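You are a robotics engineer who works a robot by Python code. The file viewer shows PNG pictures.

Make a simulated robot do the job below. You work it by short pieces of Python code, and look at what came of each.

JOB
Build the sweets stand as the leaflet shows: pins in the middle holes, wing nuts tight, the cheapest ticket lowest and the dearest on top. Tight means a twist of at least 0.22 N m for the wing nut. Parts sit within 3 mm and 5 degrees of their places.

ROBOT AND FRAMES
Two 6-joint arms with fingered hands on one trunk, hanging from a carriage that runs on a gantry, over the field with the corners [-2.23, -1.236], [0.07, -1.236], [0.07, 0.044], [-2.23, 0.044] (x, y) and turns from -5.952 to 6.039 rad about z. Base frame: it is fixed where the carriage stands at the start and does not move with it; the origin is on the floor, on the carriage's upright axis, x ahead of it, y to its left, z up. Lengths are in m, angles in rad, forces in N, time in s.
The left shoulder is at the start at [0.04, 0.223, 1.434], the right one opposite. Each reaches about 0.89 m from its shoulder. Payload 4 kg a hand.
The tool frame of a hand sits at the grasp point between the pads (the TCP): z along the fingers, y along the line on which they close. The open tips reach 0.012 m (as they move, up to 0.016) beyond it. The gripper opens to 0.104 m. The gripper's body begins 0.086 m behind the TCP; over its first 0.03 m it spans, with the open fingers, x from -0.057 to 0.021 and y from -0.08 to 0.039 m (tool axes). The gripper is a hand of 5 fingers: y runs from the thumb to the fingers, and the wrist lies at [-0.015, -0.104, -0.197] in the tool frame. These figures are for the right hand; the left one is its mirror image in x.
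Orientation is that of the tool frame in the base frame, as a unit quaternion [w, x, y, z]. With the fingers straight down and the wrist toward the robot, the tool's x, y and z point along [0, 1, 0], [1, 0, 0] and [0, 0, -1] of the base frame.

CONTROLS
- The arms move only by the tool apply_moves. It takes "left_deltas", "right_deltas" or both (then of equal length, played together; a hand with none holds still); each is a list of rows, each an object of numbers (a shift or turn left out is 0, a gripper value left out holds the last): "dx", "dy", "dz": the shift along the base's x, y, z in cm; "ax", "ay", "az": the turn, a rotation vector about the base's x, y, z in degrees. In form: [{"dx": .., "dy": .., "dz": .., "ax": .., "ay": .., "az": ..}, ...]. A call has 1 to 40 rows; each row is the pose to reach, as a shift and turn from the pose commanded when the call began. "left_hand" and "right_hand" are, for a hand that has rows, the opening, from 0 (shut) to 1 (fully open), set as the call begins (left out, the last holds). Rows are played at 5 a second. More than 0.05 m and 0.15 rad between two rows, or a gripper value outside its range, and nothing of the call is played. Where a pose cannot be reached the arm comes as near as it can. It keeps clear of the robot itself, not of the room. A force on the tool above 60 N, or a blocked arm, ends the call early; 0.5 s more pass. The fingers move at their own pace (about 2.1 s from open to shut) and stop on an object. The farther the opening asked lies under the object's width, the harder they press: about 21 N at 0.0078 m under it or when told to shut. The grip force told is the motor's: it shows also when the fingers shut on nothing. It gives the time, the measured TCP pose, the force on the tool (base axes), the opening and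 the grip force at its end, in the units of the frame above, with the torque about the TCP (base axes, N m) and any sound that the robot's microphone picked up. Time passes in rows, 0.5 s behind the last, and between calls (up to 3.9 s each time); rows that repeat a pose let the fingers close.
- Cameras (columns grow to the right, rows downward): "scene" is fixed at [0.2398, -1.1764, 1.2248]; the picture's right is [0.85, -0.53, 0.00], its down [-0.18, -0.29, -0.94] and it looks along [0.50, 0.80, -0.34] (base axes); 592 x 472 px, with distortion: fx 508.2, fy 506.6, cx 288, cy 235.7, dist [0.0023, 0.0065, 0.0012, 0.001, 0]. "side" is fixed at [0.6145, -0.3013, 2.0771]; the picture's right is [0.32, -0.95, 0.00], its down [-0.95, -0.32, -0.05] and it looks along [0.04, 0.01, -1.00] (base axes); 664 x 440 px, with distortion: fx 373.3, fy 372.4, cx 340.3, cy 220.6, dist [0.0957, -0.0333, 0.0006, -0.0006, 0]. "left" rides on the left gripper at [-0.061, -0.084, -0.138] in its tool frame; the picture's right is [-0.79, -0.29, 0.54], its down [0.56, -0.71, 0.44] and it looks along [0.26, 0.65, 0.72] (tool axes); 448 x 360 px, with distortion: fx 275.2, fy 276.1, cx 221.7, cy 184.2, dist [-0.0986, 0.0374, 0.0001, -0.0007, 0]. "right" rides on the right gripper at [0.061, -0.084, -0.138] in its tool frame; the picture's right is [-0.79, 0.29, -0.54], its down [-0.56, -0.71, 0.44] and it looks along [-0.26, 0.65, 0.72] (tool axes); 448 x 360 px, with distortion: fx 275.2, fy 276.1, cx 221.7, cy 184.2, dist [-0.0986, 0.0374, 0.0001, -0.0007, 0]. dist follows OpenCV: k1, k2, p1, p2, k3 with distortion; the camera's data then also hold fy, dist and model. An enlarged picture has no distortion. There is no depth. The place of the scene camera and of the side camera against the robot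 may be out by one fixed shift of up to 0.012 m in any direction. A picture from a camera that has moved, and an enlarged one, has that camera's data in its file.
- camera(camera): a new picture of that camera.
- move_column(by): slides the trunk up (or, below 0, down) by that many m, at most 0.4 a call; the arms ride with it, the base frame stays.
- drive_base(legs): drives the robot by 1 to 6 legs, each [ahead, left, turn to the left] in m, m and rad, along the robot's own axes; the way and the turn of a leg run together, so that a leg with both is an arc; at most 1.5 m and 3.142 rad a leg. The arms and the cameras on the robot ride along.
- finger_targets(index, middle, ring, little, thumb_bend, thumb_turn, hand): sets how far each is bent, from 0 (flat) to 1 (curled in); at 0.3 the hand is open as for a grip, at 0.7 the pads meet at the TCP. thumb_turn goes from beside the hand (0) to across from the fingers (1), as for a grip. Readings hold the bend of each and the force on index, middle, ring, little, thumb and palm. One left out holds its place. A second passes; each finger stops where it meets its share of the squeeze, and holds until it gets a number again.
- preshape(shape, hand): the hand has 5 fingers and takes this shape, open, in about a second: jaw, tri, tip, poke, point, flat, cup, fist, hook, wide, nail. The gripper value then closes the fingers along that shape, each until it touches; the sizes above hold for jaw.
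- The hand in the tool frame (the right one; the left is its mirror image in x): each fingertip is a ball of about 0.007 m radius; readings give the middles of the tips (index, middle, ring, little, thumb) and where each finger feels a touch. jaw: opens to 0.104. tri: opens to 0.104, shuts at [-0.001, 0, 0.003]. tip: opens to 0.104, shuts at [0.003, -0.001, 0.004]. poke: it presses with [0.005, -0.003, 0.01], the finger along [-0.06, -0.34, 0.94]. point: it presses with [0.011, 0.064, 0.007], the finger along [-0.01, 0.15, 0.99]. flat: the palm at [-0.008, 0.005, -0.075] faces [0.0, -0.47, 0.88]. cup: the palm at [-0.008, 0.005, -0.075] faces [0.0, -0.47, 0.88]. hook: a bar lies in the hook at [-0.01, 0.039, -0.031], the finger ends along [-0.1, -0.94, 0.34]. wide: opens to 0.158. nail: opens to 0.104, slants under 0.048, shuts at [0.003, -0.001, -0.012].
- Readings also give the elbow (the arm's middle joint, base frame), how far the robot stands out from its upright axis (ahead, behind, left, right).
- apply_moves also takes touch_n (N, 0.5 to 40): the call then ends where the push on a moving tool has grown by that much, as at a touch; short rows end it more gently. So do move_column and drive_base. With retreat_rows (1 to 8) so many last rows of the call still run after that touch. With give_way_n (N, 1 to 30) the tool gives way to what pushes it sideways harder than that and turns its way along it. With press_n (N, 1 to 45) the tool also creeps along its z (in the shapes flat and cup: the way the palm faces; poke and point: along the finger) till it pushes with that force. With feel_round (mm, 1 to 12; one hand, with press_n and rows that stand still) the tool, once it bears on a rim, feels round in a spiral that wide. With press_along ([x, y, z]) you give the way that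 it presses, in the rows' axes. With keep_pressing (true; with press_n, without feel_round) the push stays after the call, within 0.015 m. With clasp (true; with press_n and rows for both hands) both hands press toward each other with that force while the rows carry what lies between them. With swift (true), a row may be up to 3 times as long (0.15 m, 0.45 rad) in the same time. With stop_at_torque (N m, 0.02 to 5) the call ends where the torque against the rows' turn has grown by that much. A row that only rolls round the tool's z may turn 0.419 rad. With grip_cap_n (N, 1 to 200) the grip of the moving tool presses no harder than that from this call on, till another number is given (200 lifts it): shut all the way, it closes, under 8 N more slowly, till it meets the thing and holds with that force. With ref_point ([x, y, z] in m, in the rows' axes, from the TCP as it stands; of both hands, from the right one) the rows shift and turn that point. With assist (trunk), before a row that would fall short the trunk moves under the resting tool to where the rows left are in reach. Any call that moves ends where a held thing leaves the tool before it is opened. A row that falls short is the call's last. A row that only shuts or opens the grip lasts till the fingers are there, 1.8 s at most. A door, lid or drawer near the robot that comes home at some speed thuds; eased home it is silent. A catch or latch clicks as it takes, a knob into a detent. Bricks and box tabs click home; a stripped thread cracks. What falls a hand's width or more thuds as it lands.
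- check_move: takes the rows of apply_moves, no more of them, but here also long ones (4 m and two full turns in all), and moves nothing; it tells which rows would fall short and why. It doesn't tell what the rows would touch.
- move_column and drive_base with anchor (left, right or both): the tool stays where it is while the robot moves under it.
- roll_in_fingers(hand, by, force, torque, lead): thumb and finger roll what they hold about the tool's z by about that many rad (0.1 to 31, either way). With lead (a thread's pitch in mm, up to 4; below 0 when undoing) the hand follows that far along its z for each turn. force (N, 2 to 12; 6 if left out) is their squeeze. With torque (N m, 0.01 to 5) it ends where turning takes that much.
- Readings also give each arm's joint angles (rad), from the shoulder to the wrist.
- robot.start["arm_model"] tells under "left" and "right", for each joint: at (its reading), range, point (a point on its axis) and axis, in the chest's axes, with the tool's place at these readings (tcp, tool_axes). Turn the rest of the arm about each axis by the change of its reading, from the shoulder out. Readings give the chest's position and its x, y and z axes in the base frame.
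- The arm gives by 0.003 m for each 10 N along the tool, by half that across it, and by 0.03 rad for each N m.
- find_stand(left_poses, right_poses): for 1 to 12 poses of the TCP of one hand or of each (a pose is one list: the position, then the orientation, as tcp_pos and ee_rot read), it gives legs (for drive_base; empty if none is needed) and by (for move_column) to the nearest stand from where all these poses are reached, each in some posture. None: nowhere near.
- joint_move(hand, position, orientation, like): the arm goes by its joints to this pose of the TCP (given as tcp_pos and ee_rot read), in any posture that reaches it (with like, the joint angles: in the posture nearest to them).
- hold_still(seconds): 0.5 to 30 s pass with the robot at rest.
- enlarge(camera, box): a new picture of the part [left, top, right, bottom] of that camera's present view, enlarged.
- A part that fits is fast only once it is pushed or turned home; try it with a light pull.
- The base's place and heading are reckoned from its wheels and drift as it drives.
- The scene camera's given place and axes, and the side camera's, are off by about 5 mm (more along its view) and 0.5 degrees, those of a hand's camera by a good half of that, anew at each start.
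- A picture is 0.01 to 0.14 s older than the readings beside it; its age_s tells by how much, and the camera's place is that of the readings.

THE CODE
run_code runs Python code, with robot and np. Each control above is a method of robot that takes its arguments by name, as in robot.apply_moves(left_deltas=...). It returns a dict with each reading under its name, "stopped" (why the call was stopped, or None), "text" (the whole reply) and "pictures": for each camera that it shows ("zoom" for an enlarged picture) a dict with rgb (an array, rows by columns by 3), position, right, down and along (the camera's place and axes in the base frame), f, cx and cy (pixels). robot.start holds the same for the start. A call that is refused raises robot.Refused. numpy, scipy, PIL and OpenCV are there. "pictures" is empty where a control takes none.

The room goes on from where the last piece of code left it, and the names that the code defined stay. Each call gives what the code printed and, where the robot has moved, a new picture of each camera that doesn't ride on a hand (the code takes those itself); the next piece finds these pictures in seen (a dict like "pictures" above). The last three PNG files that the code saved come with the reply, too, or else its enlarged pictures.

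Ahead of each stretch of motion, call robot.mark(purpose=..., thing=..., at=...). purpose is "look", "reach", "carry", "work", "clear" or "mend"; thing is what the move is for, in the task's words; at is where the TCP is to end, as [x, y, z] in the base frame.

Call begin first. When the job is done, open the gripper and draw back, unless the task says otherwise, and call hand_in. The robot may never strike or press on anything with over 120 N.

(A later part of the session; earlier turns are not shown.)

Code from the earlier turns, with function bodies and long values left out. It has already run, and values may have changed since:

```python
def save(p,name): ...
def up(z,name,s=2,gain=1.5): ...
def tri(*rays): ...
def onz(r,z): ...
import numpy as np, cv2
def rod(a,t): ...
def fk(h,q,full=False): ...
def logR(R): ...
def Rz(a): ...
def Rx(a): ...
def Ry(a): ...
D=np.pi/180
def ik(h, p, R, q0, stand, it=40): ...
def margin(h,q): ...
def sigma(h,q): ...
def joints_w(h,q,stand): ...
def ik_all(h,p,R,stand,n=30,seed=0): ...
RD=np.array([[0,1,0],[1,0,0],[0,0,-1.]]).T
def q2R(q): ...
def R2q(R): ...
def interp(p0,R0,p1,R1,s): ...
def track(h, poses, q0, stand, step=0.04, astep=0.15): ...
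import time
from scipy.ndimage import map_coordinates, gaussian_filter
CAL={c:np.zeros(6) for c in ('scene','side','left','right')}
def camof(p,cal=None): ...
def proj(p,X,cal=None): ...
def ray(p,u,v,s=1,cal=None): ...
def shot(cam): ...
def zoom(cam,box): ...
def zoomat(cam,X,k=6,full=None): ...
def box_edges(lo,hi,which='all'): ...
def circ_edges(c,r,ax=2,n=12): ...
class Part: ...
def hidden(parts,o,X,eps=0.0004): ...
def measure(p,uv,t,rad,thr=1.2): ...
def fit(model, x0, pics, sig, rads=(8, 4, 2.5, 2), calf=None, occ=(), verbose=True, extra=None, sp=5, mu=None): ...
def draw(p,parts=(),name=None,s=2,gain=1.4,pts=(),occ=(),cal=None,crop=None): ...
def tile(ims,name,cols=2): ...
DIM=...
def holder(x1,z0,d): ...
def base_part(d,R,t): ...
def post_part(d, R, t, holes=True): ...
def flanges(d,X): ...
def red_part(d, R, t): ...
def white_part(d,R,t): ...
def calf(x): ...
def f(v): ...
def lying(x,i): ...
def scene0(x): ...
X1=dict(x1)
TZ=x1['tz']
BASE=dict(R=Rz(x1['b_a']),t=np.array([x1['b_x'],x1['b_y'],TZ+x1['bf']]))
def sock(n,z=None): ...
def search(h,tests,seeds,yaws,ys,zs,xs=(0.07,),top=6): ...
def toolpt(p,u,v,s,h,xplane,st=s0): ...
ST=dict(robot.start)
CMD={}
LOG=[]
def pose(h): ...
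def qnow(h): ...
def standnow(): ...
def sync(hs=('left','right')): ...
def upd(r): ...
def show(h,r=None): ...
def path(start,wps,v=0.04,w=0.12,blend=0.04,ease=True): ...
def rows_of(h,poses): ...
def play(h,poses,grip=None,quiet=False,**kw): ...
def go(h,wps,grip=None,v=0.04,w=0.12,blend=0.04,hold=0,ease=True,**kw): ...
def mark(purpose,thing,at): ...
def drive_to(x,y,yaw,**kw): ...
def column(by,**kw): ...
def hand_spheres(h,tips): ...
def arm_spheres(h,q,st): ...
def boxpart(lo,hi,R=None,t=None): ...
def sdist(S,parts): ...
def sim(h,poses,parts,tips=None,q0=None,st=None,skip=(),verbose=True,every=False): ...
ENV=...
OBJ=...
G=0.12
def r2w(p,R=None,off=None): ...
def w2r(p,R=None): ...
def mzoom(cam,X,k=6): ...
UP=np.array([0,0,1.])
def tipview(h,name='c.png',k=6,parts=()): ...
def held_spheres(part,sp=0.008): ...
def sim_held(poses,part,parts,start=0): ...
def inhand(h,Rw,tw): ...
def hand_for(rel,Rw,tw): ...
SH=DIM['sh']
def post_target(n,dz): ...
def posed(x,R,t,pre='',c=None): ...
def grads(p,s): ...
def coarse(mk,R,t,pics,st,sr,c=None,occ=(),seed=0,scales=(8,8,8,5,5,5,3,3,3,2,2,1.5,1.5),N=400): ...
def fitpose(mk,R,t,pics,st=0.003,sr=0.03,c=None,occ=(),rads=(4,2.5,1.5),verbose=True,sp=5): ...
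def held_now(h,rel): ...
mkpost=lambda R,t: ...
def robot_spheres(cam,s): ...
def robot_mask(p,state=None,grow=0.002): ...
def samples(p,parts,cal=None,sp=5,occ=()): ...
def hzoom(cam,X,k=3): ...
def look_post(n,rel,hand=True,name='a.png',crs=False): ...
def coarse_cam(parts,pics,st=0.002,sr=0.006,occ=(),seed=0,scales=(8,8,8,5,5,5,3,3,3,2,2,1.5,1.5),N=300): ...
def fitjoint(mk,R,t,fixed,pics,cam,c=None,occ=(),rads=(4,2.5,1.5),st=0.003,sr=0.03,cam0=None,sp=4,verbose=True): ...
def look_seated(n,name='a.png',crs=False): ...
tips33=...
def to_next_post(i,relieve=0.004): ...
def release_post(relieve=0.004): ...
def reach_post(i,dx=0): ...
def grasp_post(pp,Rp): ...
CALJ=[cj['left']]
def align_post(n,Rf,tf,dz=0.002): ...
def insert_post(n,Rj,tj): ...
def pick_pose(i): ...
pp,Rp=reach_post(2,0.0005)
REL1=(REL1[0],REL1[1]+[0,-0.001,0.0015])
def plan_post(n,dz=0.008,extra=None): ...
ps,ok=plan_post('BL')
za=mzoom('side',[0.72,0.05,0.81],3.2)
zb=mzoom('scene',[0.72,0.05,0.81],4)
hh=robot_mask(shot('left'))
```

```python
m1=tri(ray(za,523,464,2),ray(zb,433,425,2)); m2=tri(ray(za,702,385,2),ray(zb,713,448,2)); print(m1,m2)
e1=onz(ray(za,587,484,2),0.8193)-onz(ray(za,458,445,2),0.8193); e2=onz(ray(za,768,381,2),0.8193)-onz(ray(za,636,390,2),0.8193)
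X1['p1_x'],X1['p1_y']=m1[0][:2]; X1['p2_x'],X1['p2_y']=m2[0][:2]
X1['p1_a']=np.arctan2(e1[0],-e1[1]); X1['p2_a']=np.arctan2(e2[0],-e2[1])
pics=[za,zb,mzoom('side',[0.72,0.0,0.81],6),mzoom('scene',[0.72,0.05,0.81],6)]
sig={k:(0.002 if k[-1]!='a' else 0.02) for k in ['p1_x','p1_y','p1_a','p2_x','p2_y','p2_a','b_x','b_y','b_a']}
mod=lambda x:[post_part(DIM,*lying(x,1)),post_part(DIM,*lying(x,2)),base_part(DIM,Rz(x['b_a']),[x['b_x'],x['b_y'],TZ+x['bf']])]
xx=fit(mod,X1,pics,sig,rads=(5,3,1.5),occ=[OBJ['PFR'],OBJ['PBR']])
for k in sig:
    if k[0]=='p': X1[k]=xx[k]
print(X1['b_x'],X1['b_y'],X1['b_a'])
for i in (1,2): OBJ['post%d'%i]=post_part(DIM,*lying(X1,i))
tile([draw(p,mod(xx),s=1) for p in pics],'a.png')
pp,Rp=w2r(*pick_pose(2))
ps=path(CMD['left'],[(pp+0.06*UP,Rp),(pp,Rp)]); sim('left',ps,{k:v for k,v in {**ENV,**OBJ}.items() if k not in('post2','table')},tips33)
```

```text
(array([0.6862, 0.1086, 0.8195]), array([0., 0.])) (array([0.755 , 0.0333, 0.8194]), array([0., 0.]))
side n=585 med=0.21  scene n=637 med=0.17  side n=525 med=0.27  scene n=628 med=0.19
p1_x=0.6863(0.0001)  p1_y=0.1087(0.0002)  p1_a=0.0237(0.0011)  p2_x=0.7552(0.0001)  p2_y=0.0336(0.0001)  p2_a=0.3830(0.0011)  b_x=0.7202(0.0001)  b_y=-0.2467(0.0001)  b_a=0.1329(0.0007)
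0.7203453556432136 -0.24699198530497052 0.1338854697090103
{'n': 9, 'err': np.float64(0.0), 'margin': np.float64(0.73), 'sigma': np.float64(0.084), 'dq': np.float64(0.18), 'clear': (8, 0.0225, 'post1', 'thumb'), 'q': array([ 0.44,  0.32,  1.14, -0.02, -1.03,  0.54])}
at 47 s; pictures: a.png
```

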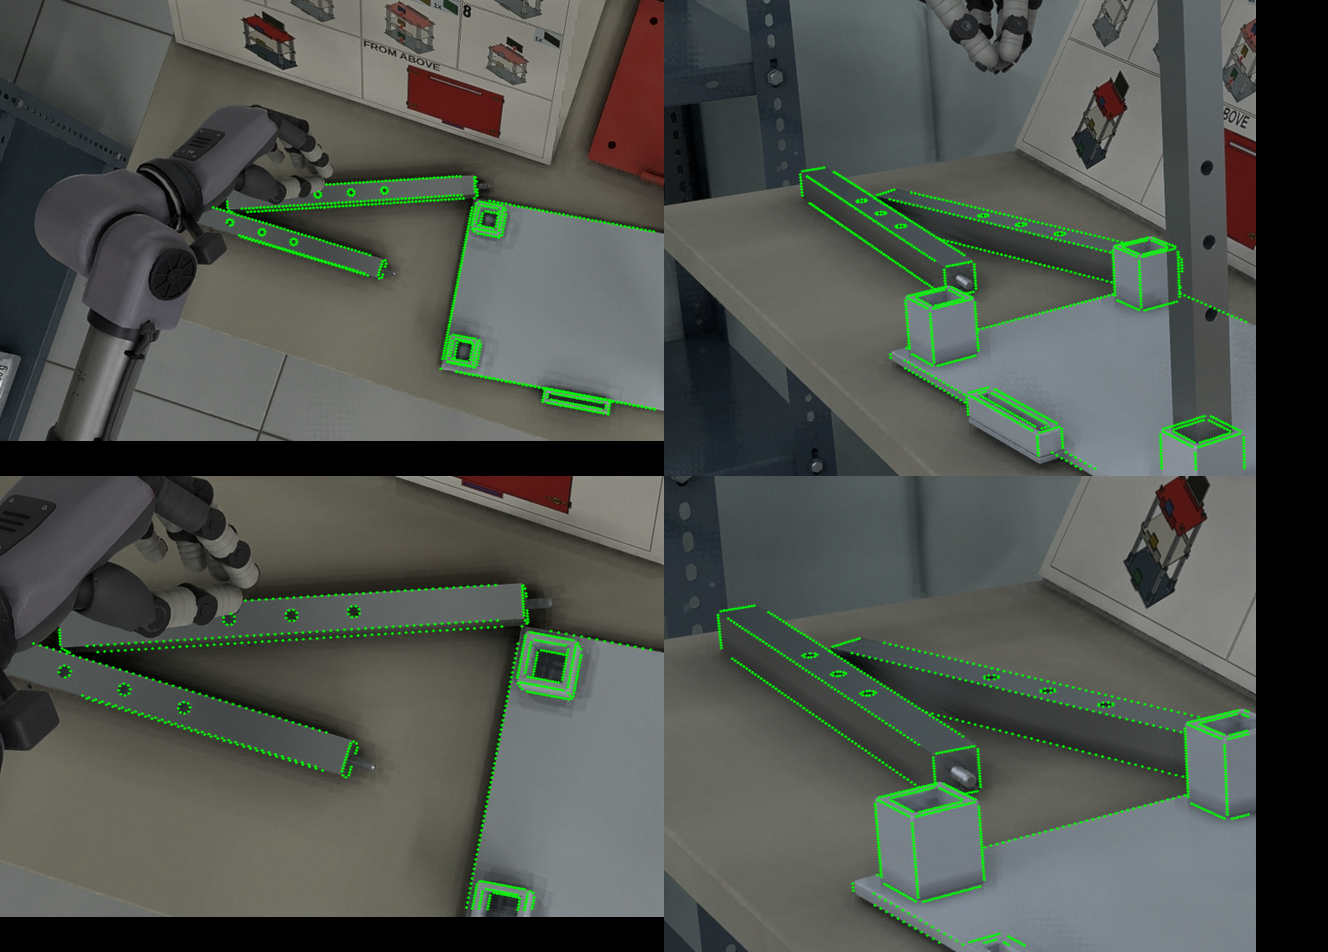

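```python
G=0.13
pp,Rp=w2r(*pick_pose(2))
mark('mend','post',pp)
r=upd(robot.preshape(shape='tri',hand='left')); print(r['left_fingertips'])
ps=path(CMD['left'],[(pp+0.07*UP,Rp),(pp+0.022*UP,Rp)],v=0.03,w=0.1)
r=play('left',ps,grip=0.36); print(r['left_fingertips'])
zz=tipview('left',parts=[OBJ['post1'],OBJ['post2']])
```

```text
[[-0.0109, 0.0551, 0.0035], [0.0105, 0.0553, 0.0053], [0.026, -0.0074, -0.0532], [0.0416, -0.011, -0.06], [-0.0005, -0.0556, 0.0029]]
t=50.1 left p [0.7519 0.0374 0.8348] err mm [-0.9  0.9 -2.7] deg [-0.06  0.32  0.38] F [0.0, 0.4, -0.3] T [-0.01, -0.04, -0.01] w 0.0378 g 0.0 ff [0.0, 0.0, 0.0, 0.0, 0.0, 0.1] q [ 0.45  0.31  1.19 -0.03 -1.1   0.54] chest z 1.2946 stopped None
    {"left joints allow a turn about the tool's z of": [1.396, -1.222]}
[[-0.0081, 0.0258, 0.0042], [0.0104, 0.0259, 0.0034], [0.0258, -0.0076, -0.0548], [0.0419, -0.0104, -0.0617], [0.0, -0.0274, 0.0029]]
at 50 s; pictures: scene, side, c.png
```

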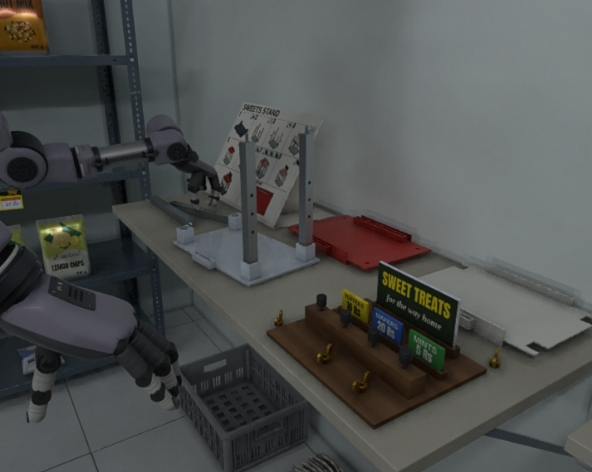

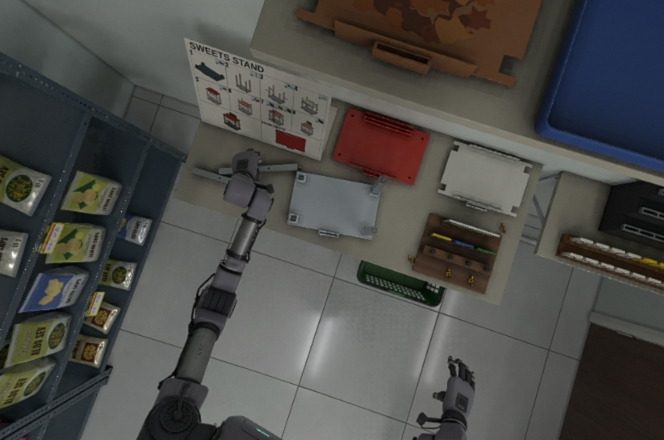

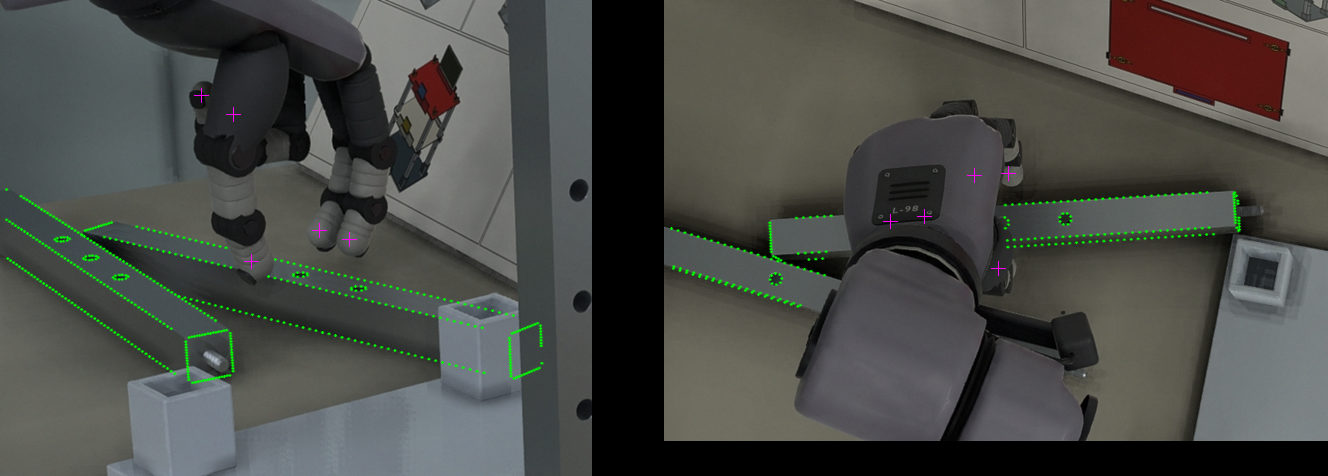

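```python
e=pose('left')[0]-CMD['left'][0]; pg=pp-0.4*e
go('left',[(pg,Rp)],v=0.012)
r=play('left',[(pg,Rp)]*6,grip=0.0); print(r['left_fingertips'])
REL1=inhand('left',*lying(X1,2)); del OBJ['post2']
r=go('left',[(pg+0.035*UP,Rp)],v=0.012); print(r['left_fingertips'])
Rw,tw=held_now('left',REL1)
pics=[mzoom('scene',tw+Rw[:,2]*0.13,4),mzoom('side',tw+Rw[:,2]*0.13,5)]
Rw,tw=coarse(mkpost,Rw,tw,pics,0.002,0.03,c=tw+Rw[:,2]*G,occ=list(OBJ.values()))
Rf,tf=fitpose(mkpost,Rw,tw,pics,occ=list(OBJ.values()))
rel=inhand('left',Rf,tf); print(logR(rel[0]@REL1[0].T)/D,rel[1]+rel[0][:,2]*G)
tile([draw(p,[post_part(DIM,Rf,tf)],s=1) for p in pics]+[draw(shot('left'),s=1)],'a.png')
```

```text
t=51.4 left p [0.752  0.0357 0.8149] err mm [-1.2 -0.5 -1.7] deg [-0.13  0.22  0.22] F [-0.6, -0.4, -0.7] T [0.02, -0.02, 0.02] w 0.0378 g 0.0 ff [0.0, 0.0, 0.0, 0.0, 0.1, 0.0] q [ 0.45  0.3   1.13 -0.05 -1.03  0.55] chest z 1.2946 stopped None
    {"left joints allow a turn about the tool's z of": [1.222, -1.222]}
t=53.7 left p [0.752  0.0358 0.815 ] err mm [-1.2 -0.4 -1.6] deg [-0.06  0.32  0.22] F [1.1, 0.3, -0.9] T [-0.01, 0.02, 0.01] w 0.0112 g 21.4 ff [12.2, 9.7, 0.0, 0.0, 21.8, 0.0] q [ 0.45  0.3   1.13 -0.05 -1.03  0.55] chest z 1.2946 stopped None
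    {'left_mean force': [0.18, -0.16, 0.29], 'left_touch': [[-0.0068, 0.0088, 0.0038], [0.0105, 0.0088, 0.0036], None, None, [0.0001, -0.0112, 0.0032]], 'right_mean force': [0.2, 0.01, 0.06], "left joints allow a turn about the tool's z of": [1.222, -1.222]}
[[-0.007, 0.013, 0.0036], [0.0096, 0.0134, 0.0038], [0.0279, -0.0063, -0.0658], [0.0418, -0.009, -0.0698], [-0.0004, -0.0154, 0.0032]]
t=55.2 left p [0.7525 0.0353 0.8503] err mm [-0.7 -0.9 -1.3] deg [-0.03  0.16  0.22] F [-0.2, -0.3, -1.9] T [0.03, 0.0, -0.03] w 0.0112 g 21.0 ff [11.7, 10.0, 0.0, 0.1, 21.8, 0.0] q [ 0.46  0.32  1.23 -0.03 -1.14  0.54] chest z 1.2946 stopped None
    {'left_touch': [[-0.0071, 0.0091, 0.0034], [0.01, 0.0089, 0.0044], None, None, [0.0, -0.0112, 0.0036]], "left joints allow a turn about the tool's z of": [1.396, -1.222]}
[[-0.007, 0.013, 0.0036], [0.0099, 0.0145, 0.0037], [0.0276, -0.0037, -0.0657], [0.0432, -0.0072, -0.0709], [0.0001, -0.0151, 0.003]]
scene n=179 med=0.09  side n=118 med=0.17
tx=0.0001(0.0002)  ty=0.0004(0.0003)  tz=-0.0002(0.0003)  rx=-0.0076(0.0048)  ry=0.0172(0.0115)  rz=-0.0017(0.0016)
[ 0.7634  0.7158 -0.1331] [ 0.0002 -0.0012  0.0074]
at 55 s; pictures: scene, side, a.png
```

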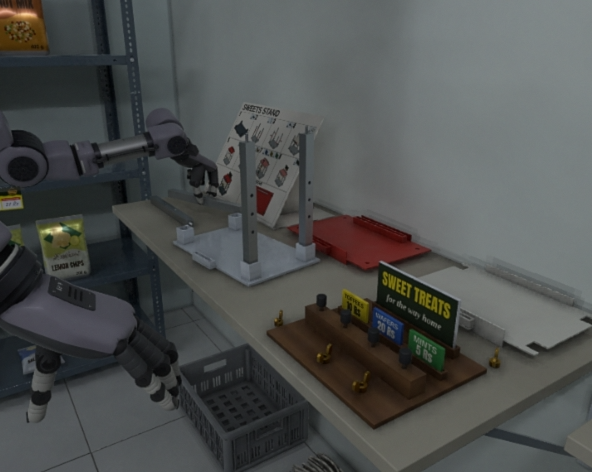

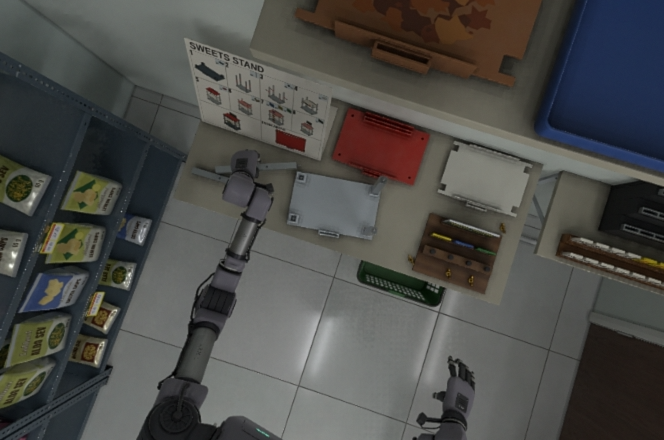

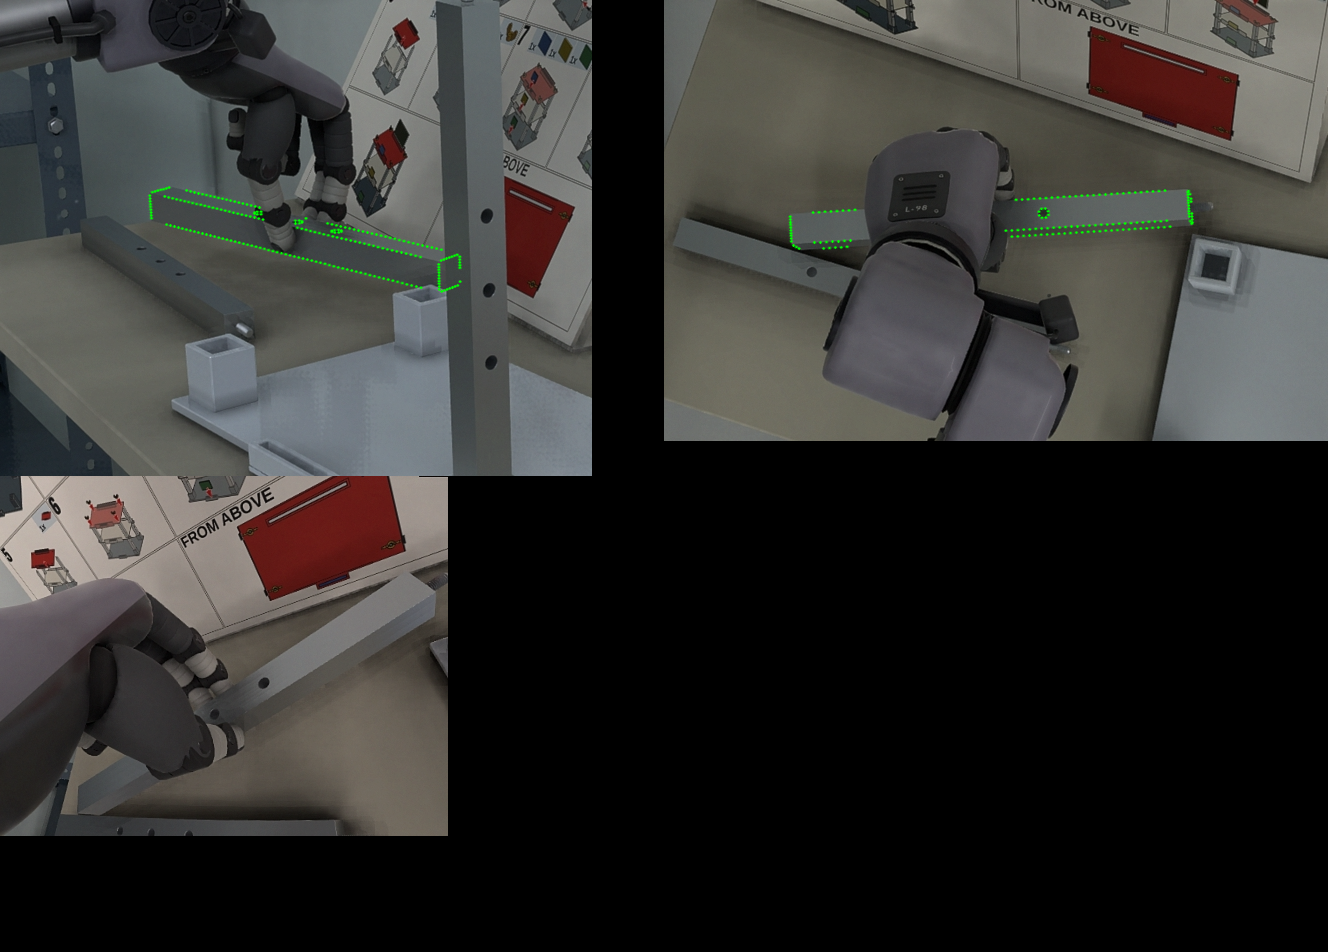

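```python
REL1=rel
def plan_post(n,dz=0.007,lift=0.06):
    tp,tR=hand_for(REL1,*post_target(n,SH+dz)); p0,R0=CMD['left']
    mid=interp(p0,R0,tp,tR,0.85); mid=(np.array([mid[0][0],mid[0][1],tp[2]+0.025]),tR)
    ps=path(CMD['left'],[(p0+lift*UP,R0),mid,(tp,tR)],blend=0.04,v=0.03,w=0.095)
    o=sim('left',ps[1:],{**ENV,**OBJ}); c=sim_held(ps,post_part(DIM,*REL1,holes=False),{**ENV,**OBJ},start=1)
    return ps,(o['err']<0.002 and o['clear'][1]>0.008 and c>0.0065)
ps,ok=plan_post('BL',lift=0.045)
if ok:
    mark('carry','post',hand_for(REL1,*post_target('BL',0))[0])
    r=play('left',ps)
    if not r['stopped']:
        Rf,tf,pics=look_post('BL',REL1,crs=True)
        tile([draw(p,[post_part(DIM,Rf,tf),OBJ['base']],s=1) for p in pics[:4]],'a.png')
```

```text
{'n': 20, 'err': np.float64(0.0), 'margin': np.float64(0.74), 'sigma': np.float64(0.056), 'dq': np.float64(0.14), 'clear': (0, 0.0679, 'post1', 'tip'), 'q': array([ 0.42,  0.56,  1.12,  2.07, -0.81,  0.03])}
held clear 20 (0.007, 'base', 'held') [0.0287, 0.0556, 0.051, 0.0466, 0.0429, 0.0401, 0.0384, 0.0378, 0.0384, 0.04, 0.0425, 0.045, 0.0465, 0.0489, 0.0523, 0.0455, 0.0326, 0.0261, 0.0154, 0.007]
t=59.8 left p [ 0.7687 -0.1032  0.9759] err mm [-1.7  0.1 -1.8] deg [-0.22  0.05 -0.25] F [-0.1, 0.2, -1.9] T [0.03, 0.0, -0.03] w 0.0111 g 20.7 ff [11.6, 9.7, 0.1, 0.0, 21.7, 0.0] q [ 0.42  0.56  1.11  2.08 -0.81  0.03] chest z 1.2946 stopped None
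    {'left_touch': [[-0.0075, 0.0084, 0.0038], [0.0104, 0.0094, 0.004], None, None, [-0.0003, -0.0116, 0.0025]], "left joints allow a turn about the tool's z of": [0.349, -1.745]}
scene n=115 med=0.30  scene n=165 med=0.23  side n=143 med=0.43
tx=-0.0005(0.0002)  ty=-0.0009(0.0003)  tz=-0.0000(0.0001)  rx=-0.0013(0.0012)  ry=0.0009(0.0010)  rz=-0.0010(0.0067)
fixed: tilt [-1.41  0.74 -1.17] foot mm [-3.76 -4.14  2.83]
at 60 s; pictures: scene, side, a.png
```

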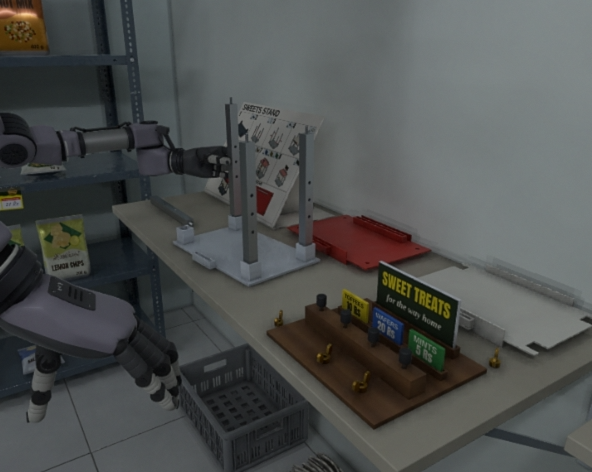

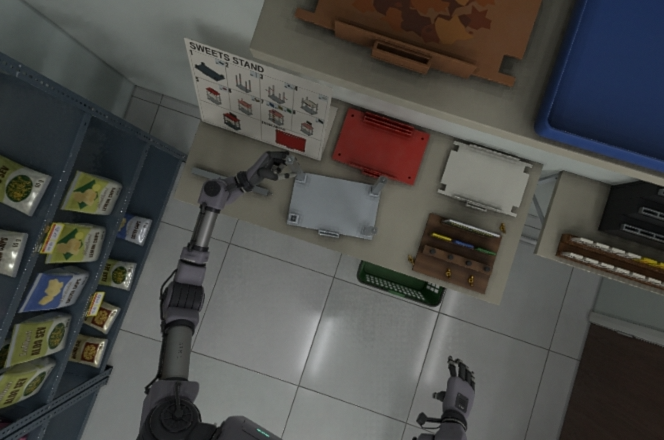

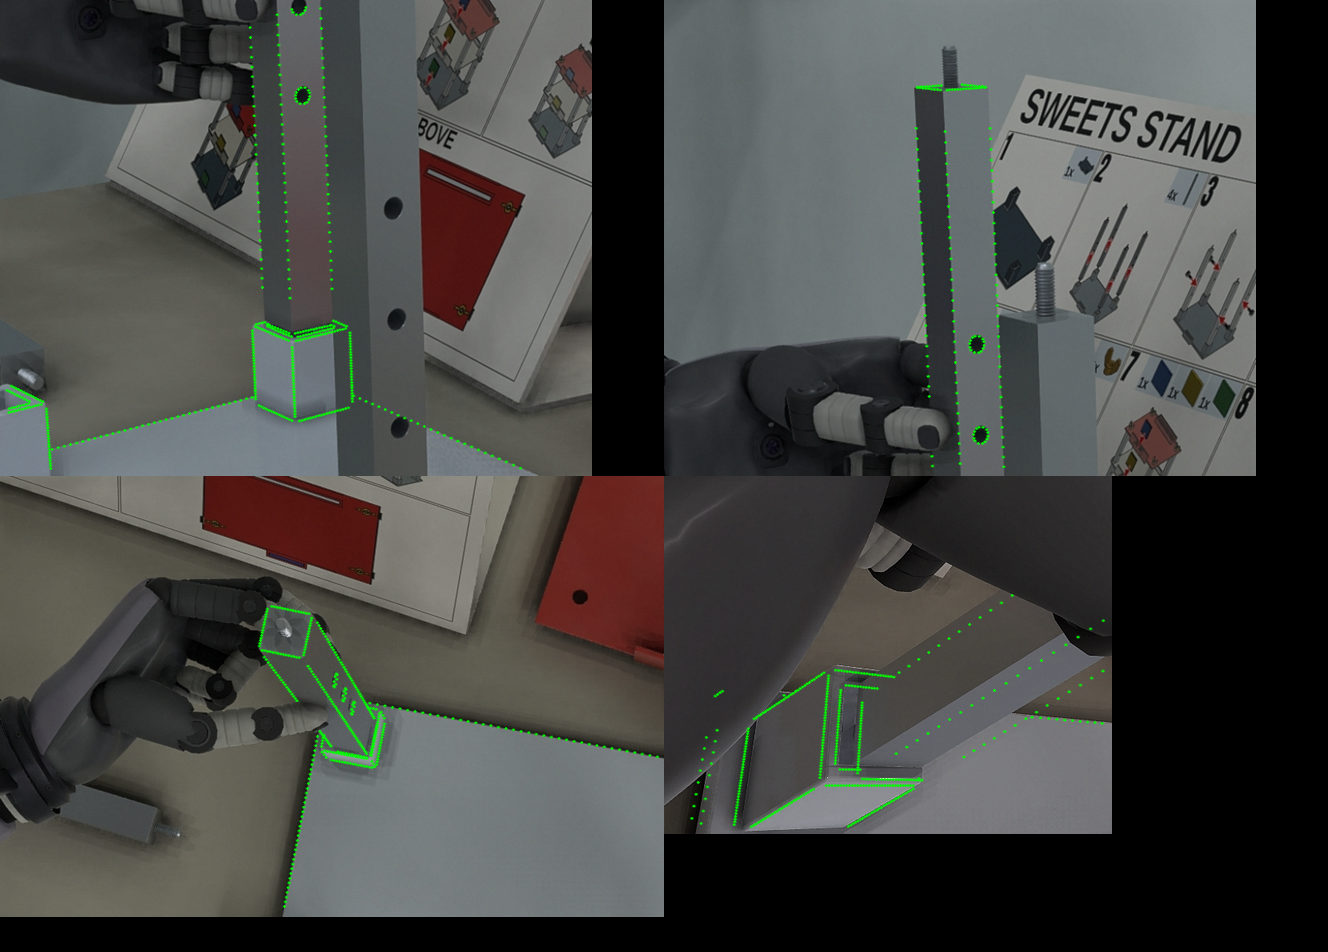

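```python
occ_=[v for k,v in OBJ.items() if k!='base']
Rj,tj,cj=fitjoint(mkpost,Rf,tf,[OBJ['base']],pics,'left',occ=occ_,rads=(8,5,3,1.5))
print('joint: tilt',(BASE['R'].T@logR(Rj@BASE['R'].T)/D).round(2),'foot mm',(BASE['R'].T@(tj-sock('BL')-SH*UP)*1000).round(2))
tile([draw(p,[post_part(DIM,Rj,tj),OBJ['base']],s=2,cal=cj,gain=2) for p in pics[3:]],'b.png')
if np.linalg.norm(tj-tf)<0.0015: Rj,tj=align_post('BL',Rj,tj,dz=0.0025)
```

```text
scene n=283 med=0.33  scene n=143 med=0.21  side n=255 med=0.33  left n=290 med=0.44  left n=125 med=0.13
tx=0.0017(0.0001)  ty=0.0032(0.0001)  tz=-0.0001(0.0001)  rx=0.0124(0.0009)  ry=-0.0068(0.0006)  rz=0.0004(0.0042)  left0=0.0011(0.0005)  left1=0.0021(0.0003)  left2=0.0030(0.0001)  left3=-0.0089(0.0014)  left4=0.0032(0.0022)  left5=-0.0018(0.0009)
joint: tilt [-0.75  0.27 -1.15] foot mm [-1.61 -1.15  2.71]
at 60 s; pictures: b.png
```

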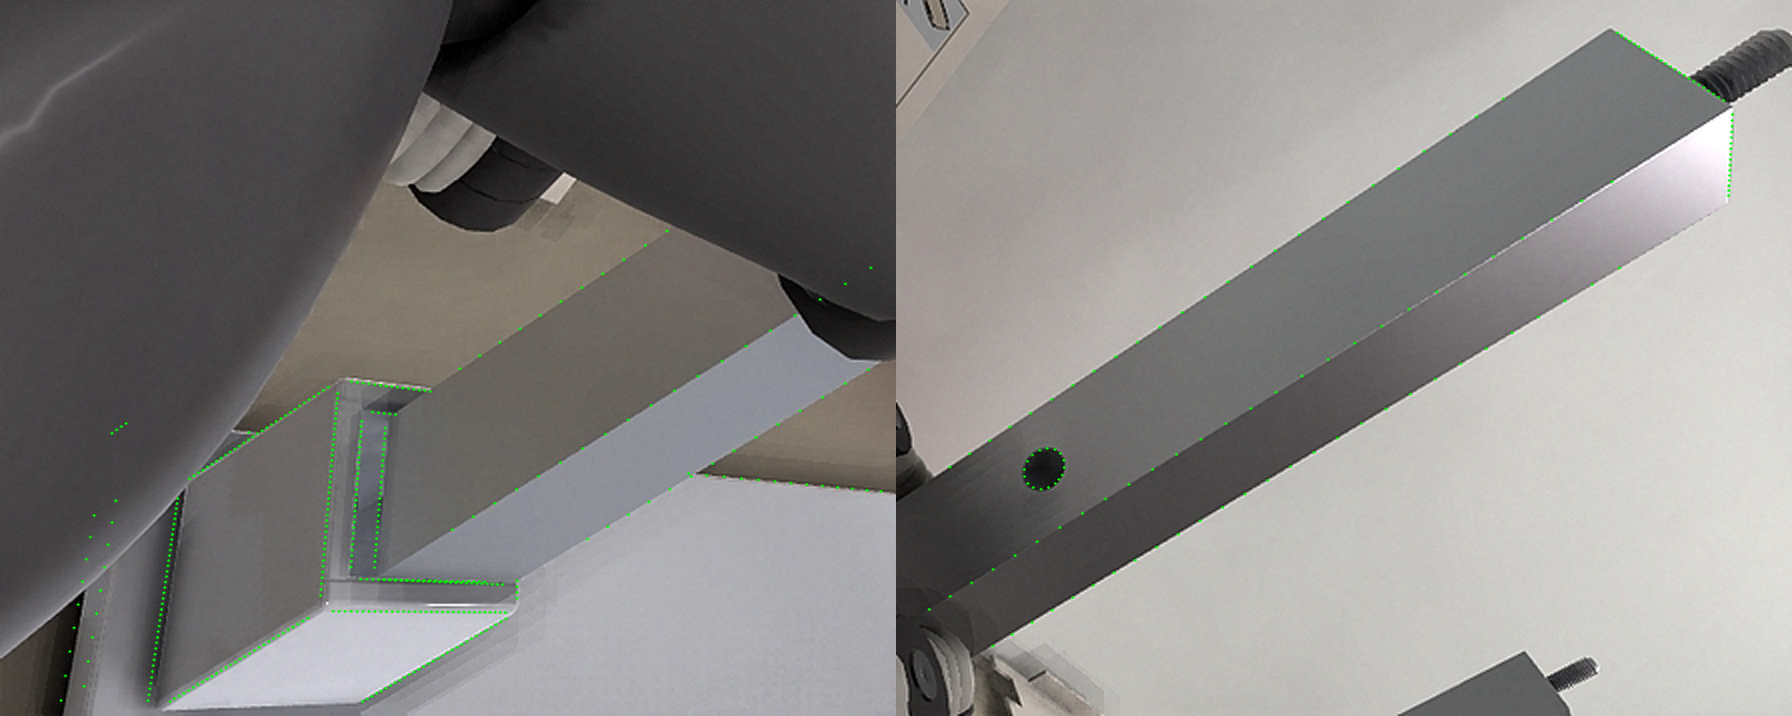

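```python
lib9=r'''
def escore(parts,pics,cal=None,occ=(),s=1.0):
    tot=0
    for p in pics:
        ii,ss,uv,tt=samples(p,parts,cal,3,occ)
        if len(ii)==0: continue
        n=np.stack([-tt[:,1],tt[:,0]],1); J=grads(p,s)
        j=np.stack([map_coordinates(J[...,k],[uv[:,1],uv[:,0]],order=1) for k in range(3)],-1)
        a=j[:,0]*n[:,0]**2+2*j[:,1]*n[:,0]*n[:,1]+j[:,2]*n[:,1]**2
        tot+=(a-0.5*(j[:,0]+j[:,2]-a)).sum()
    return tot
def multijoint(mk,R,t,fixed,pics,cam,n=5,c=None,occ=(),st=0.0012,sr=0.006,seed=0,rep=None):
    rs=np.random.RandomState(seed); out=[]; hp=[p for p in pics if p['cam']==cam]
    for k in range(n):
        c1=coarse_cam(list(fixed),hp,occ=list(occ)+[mk(R,t)],seed=k,st=0.0015,sr=0.004,N=200)
        old=CAL[cam]; CAL[cam]=c1
        try: R1,t1=coarse(mk,R,t,pics,st,sr,c=c,occ=list(occ)+list(fixed),seed=k,N=300)
        finally: CAL[cam]=old
        R2,t2,cj=fitjoint(mk,R1,t1,fixed,pics,cam,c=c,occ=occ,rads=(3,2,1.5),cam0=c1,verbose=False,sp=5)
        sc=escore([mk(R2,t2)]+list(fixed),pics,cj,occ); out.append((sc,R2,t2,cj))
        if rep: print(round(sc,1),rep(R2,t2))
    out.sort(key=lambda a:-a[0]); return out[0][1:]
'''
open('lib9.py','w').write(lib9); exec(lib9)
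CAL['left']=np.mean(CALJ,0)
def rep_post(n): return lambda R,t:((BASE['R'].T@logR(R@BASE['R'].T)/D).round(2),(BASE['R'].T@(t-sock(n)-SH*UP)*1000).round(2))
t0=time.time()
Rj,tj,cj=multijoint(mkpost,Rj,tj,[OBJ['base']],pics,'left',occ=occ_,rep=rep_post('BL')); print(time.time()-t0,cj['left'])
tile([draw(p,[post_part(DIM,Rj,tj),OBJ['base']],s=2,cal=cj,gain=2) for p in pics[3:]],'b.png')
```

```text
922.6 (array([-0.69,  0.22, -1.12]), array([-1.43, -0.89,  2.67]))
922.6 (array([-0.69,  0.22, -1.12]), array([-1.42, -0.89,  2.68]))
922.3 (array([-0.69,  0.22, -1.12]), array([-1.42, -0.89,  2.67]))
922.4 (array([-0.69,  0.22, -1.12]), array([-1.42, -0.89,  2.67]))
923.1 (array([-0.69,  0.22, -1.12]), array([-1.43, -0.89,  2.68]))
24.537012100219727 [ 0.0015  0.0022  0.0028 -0.0082  0.0004 -0.0003]
at 60 s; pictures: b.png
```

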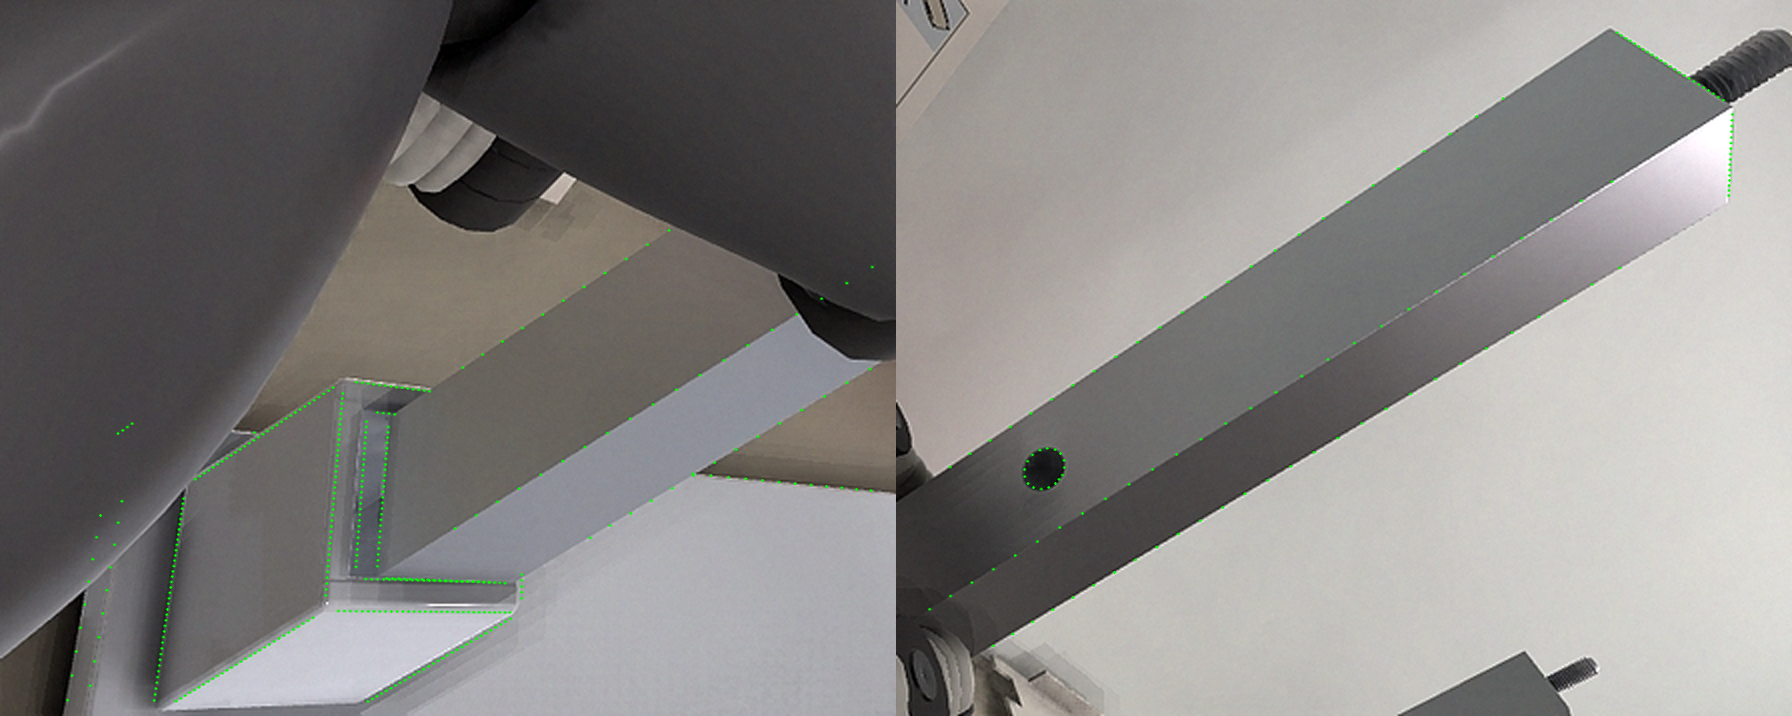

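```python
def align_post(n,Rf,tf,dz=0.002):
    rel=inhand('left',Rf,tf)
    go('left',[hand_for(rel,*post_target(n,SH+dz))],v=0.005,w=0.02,ease=False)
    Rw,tw=post_target(n,SH+dz)
    pics=[mzoom('scene',tw+0.03*UP),mzoom('scene',tw+0.2*UP),mzoom('side',tw+0.1*UP),hzoom('left',tw,3),hzoom('left',tw+0.21*UP,2)]
    Rj,tj,cj=multijoint(mkpost,Rw,tw,[OBJ['base']],pics,'left',n=3,occ=[v for k,v in OBJ.items() if k!='base'],rep=rep_post(n))
    tile([draw(p,[post_part(DIM,Rj,tj),OBJ['base']],s=1,cal=cj) for p in pics[:4]],'b.png')
    return Rj,tj
Rj,tj=align_post('BL',Rj,tj)
e=tj-sock('BL')-SH*UP
if np.linalg.norm(e[:2])<0.0012 and e[2]>0.001:
    dep=insert_post('BL',Rj,tj)
    if dep>0.03: look_seated('BL')
```

```text
t=60.8 left p [ 0.7693 -0.1037  0.9745] err mm [-1.9  0.2 -2.6] deg [-0.24  0.12 -0.11] F [0.0, 0.3, -2.7] T [0.02, -0.01, -0.02] w 0.0111 g 21.3 ff [11.8, 9.9, 0.0, 0.0, 21.9, 0.0] q [ 0.4   0.56  1.14  2.05 -0.78  0.04] chest z 1.2946 stopped None
    {'left_touch': [[-0.0075, 0.0088, 0.0046], [0.0102, 0.0095, 0.0043], None, None, [0.0003, -0.0117, 0.0041]], "left joints allow a turn about the tool's z of": [0.524, -1.745]}
873.6 (array([0.  , 0.12, 0.06]), array([0.17, 0.31, 1.55]))
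873.6 (array([0.  , 0.12, 0.05]), array([0.18, 0.31, 1.56]))
873.7 (array([0.01, 0.12, 0.07]), array([0.17, 0.31, 1.56]))
t=63.3 left p [ 0.7723 -0.1044  0.9391] err mm [ 1.2 -0.2  0.5] deg [-0.29  0.06 -0.17] F [0.1, -0.3, 3.0] T [0.01, -0.06, -0.04] w 0.0102 g 20.3 ff [11.0, 9.4, 0.0, 0.1, 20.3, 0.1] q [ 0.46  0.52  0.94  2.13 -0.86 -0.14] chest z 1.2947 stopped None
    {'left_touch': [[-0.0067, 0.0095, 0.0039], [0.0095, 0.0081, 0.0046], None, None, [-0.0007, -0.0118, 0.0028]], "left joints allow a turn about the tool's z of": [0.175, -1.571]}
depth mm 33.84353637335308
BL tilt [0.17 0.83 0.69] foot mm [-0.06  0.37  0.64] top mm [ 3.73 -0.38  0.61]
at 63 s; pictures: scene, side, b.png, a.png
```

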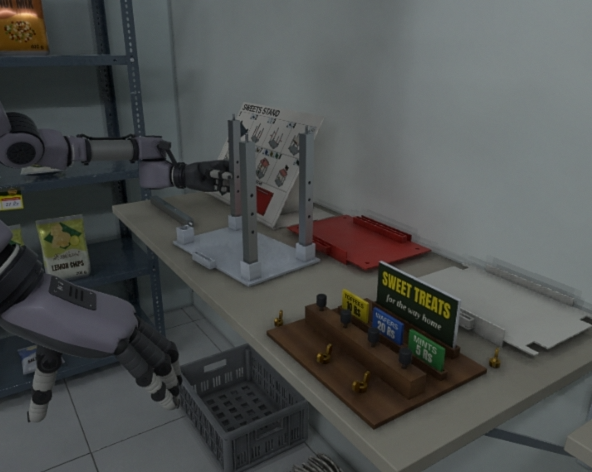

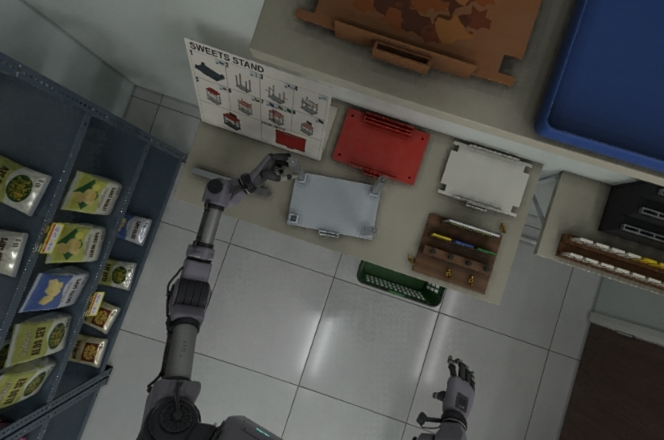

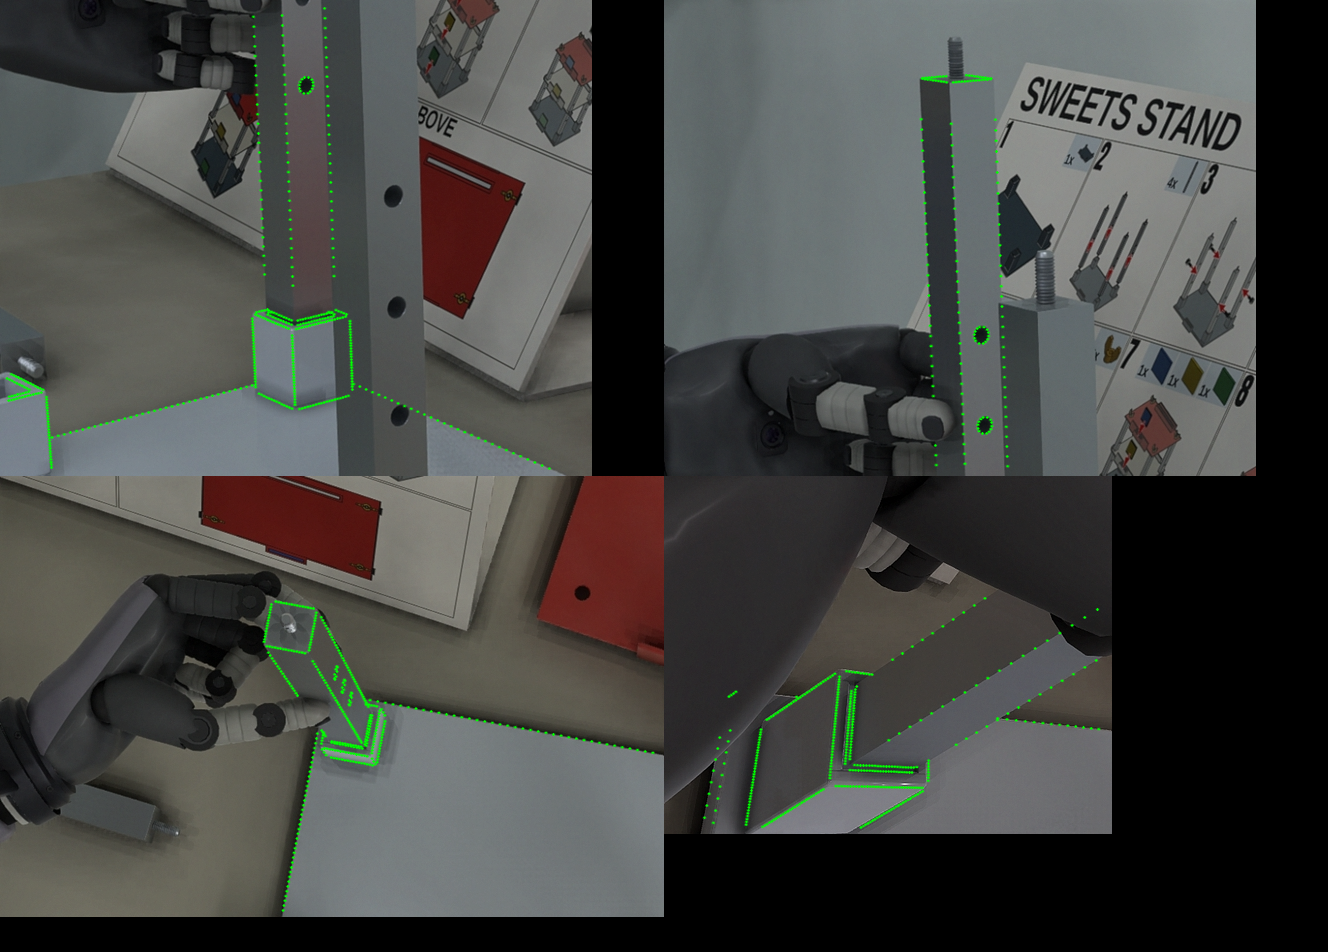

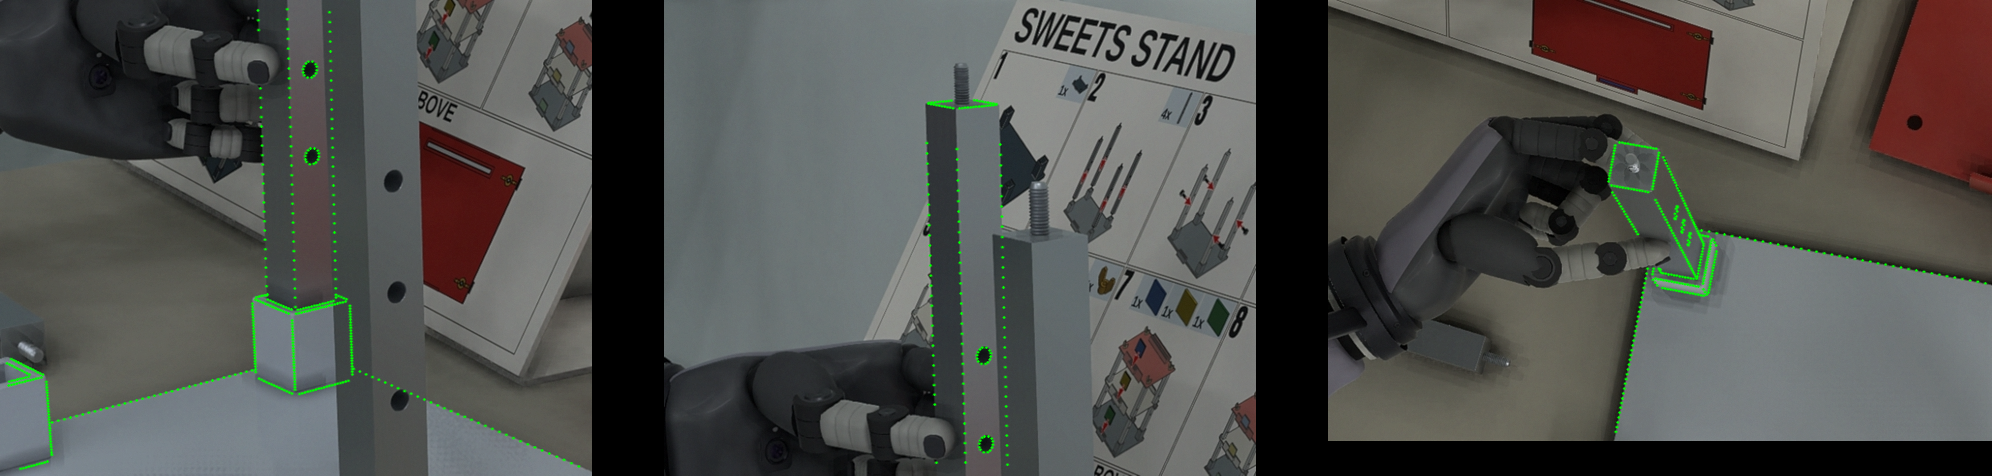

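```python
OBJ['PBL']=post_part(DIM,*post_target('BL',0))
tipsT=[[-0.0081,0.0258,0.0042],[0.0104,0.0259,0.0034],[0.0258,-0.0076,-0.0548],[0.0419,-0.0104,-0.0617],[0.0,-0.0274,0.0029]]
tips33=tipsT
release_post(0.003)
look_seated('BL',None)
pp,Rp=reach_post(1)
e=pose('left')[0]-CMD['left'][0]; pg=pp-0.4*e
zz=tipview('left',parts=[OBJ['post1']])
```

```text
t=65.6 left p [ 0.7655 -0.0766  0.9391] err mm [-0.7 -2.  -2.5] deg [-0.24  0.12 -0.34] F [-0.8, 0.1, 0.2] T [0.02, -0.04, 0.01] w 0.0347 g 0.1 ff [0.0, 0.0, 0.1, 0.0, 0.1, 0.0] q [ 0.46  0.57  0.9   2.18 -0.91 -0.16] chest z 1.2946 stopped None
    {"left joints allow a turn about the tool's z of": [0.175, -1.571]}
BL tilt [-0.05  0.05 -0.25] foot mm [0.06 0.46 0.55] top mm [0.29 0.69 0.55]
{'n': 17, 'err': np.float64(0.0), 'margin': np.float64(0.66), 'sigma': np.float64(0.047), 'dq': np.float64(0.15), 'clear': (16, 0.0127, 'post1', 'tip'), 'q': array([ 0.16,  0.65,  1.47,  0.52, -1.01,  0.2 ])}
t=69.3 left p [0.6817 0.11   0.8341] err mm [-2.3 -1.8 -3.4] deg [-0.    0.16  0.09] F [0.1, -0.1, 0.0] T [-0.01, 0.01, 0.0] w 0.0347 g 0.1 ff [0.0, 0.0, 0.0, 0.0, 0.0, 0.0] q [ 0.15  0.64  1.48  0.51 -1.01  0.21] chest z 1.2946 stopped None
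    {"left joints allow a turn about the tool's z of": [1.222, -2.094]}
at 69 s; pictures: scene, side, c.png
```

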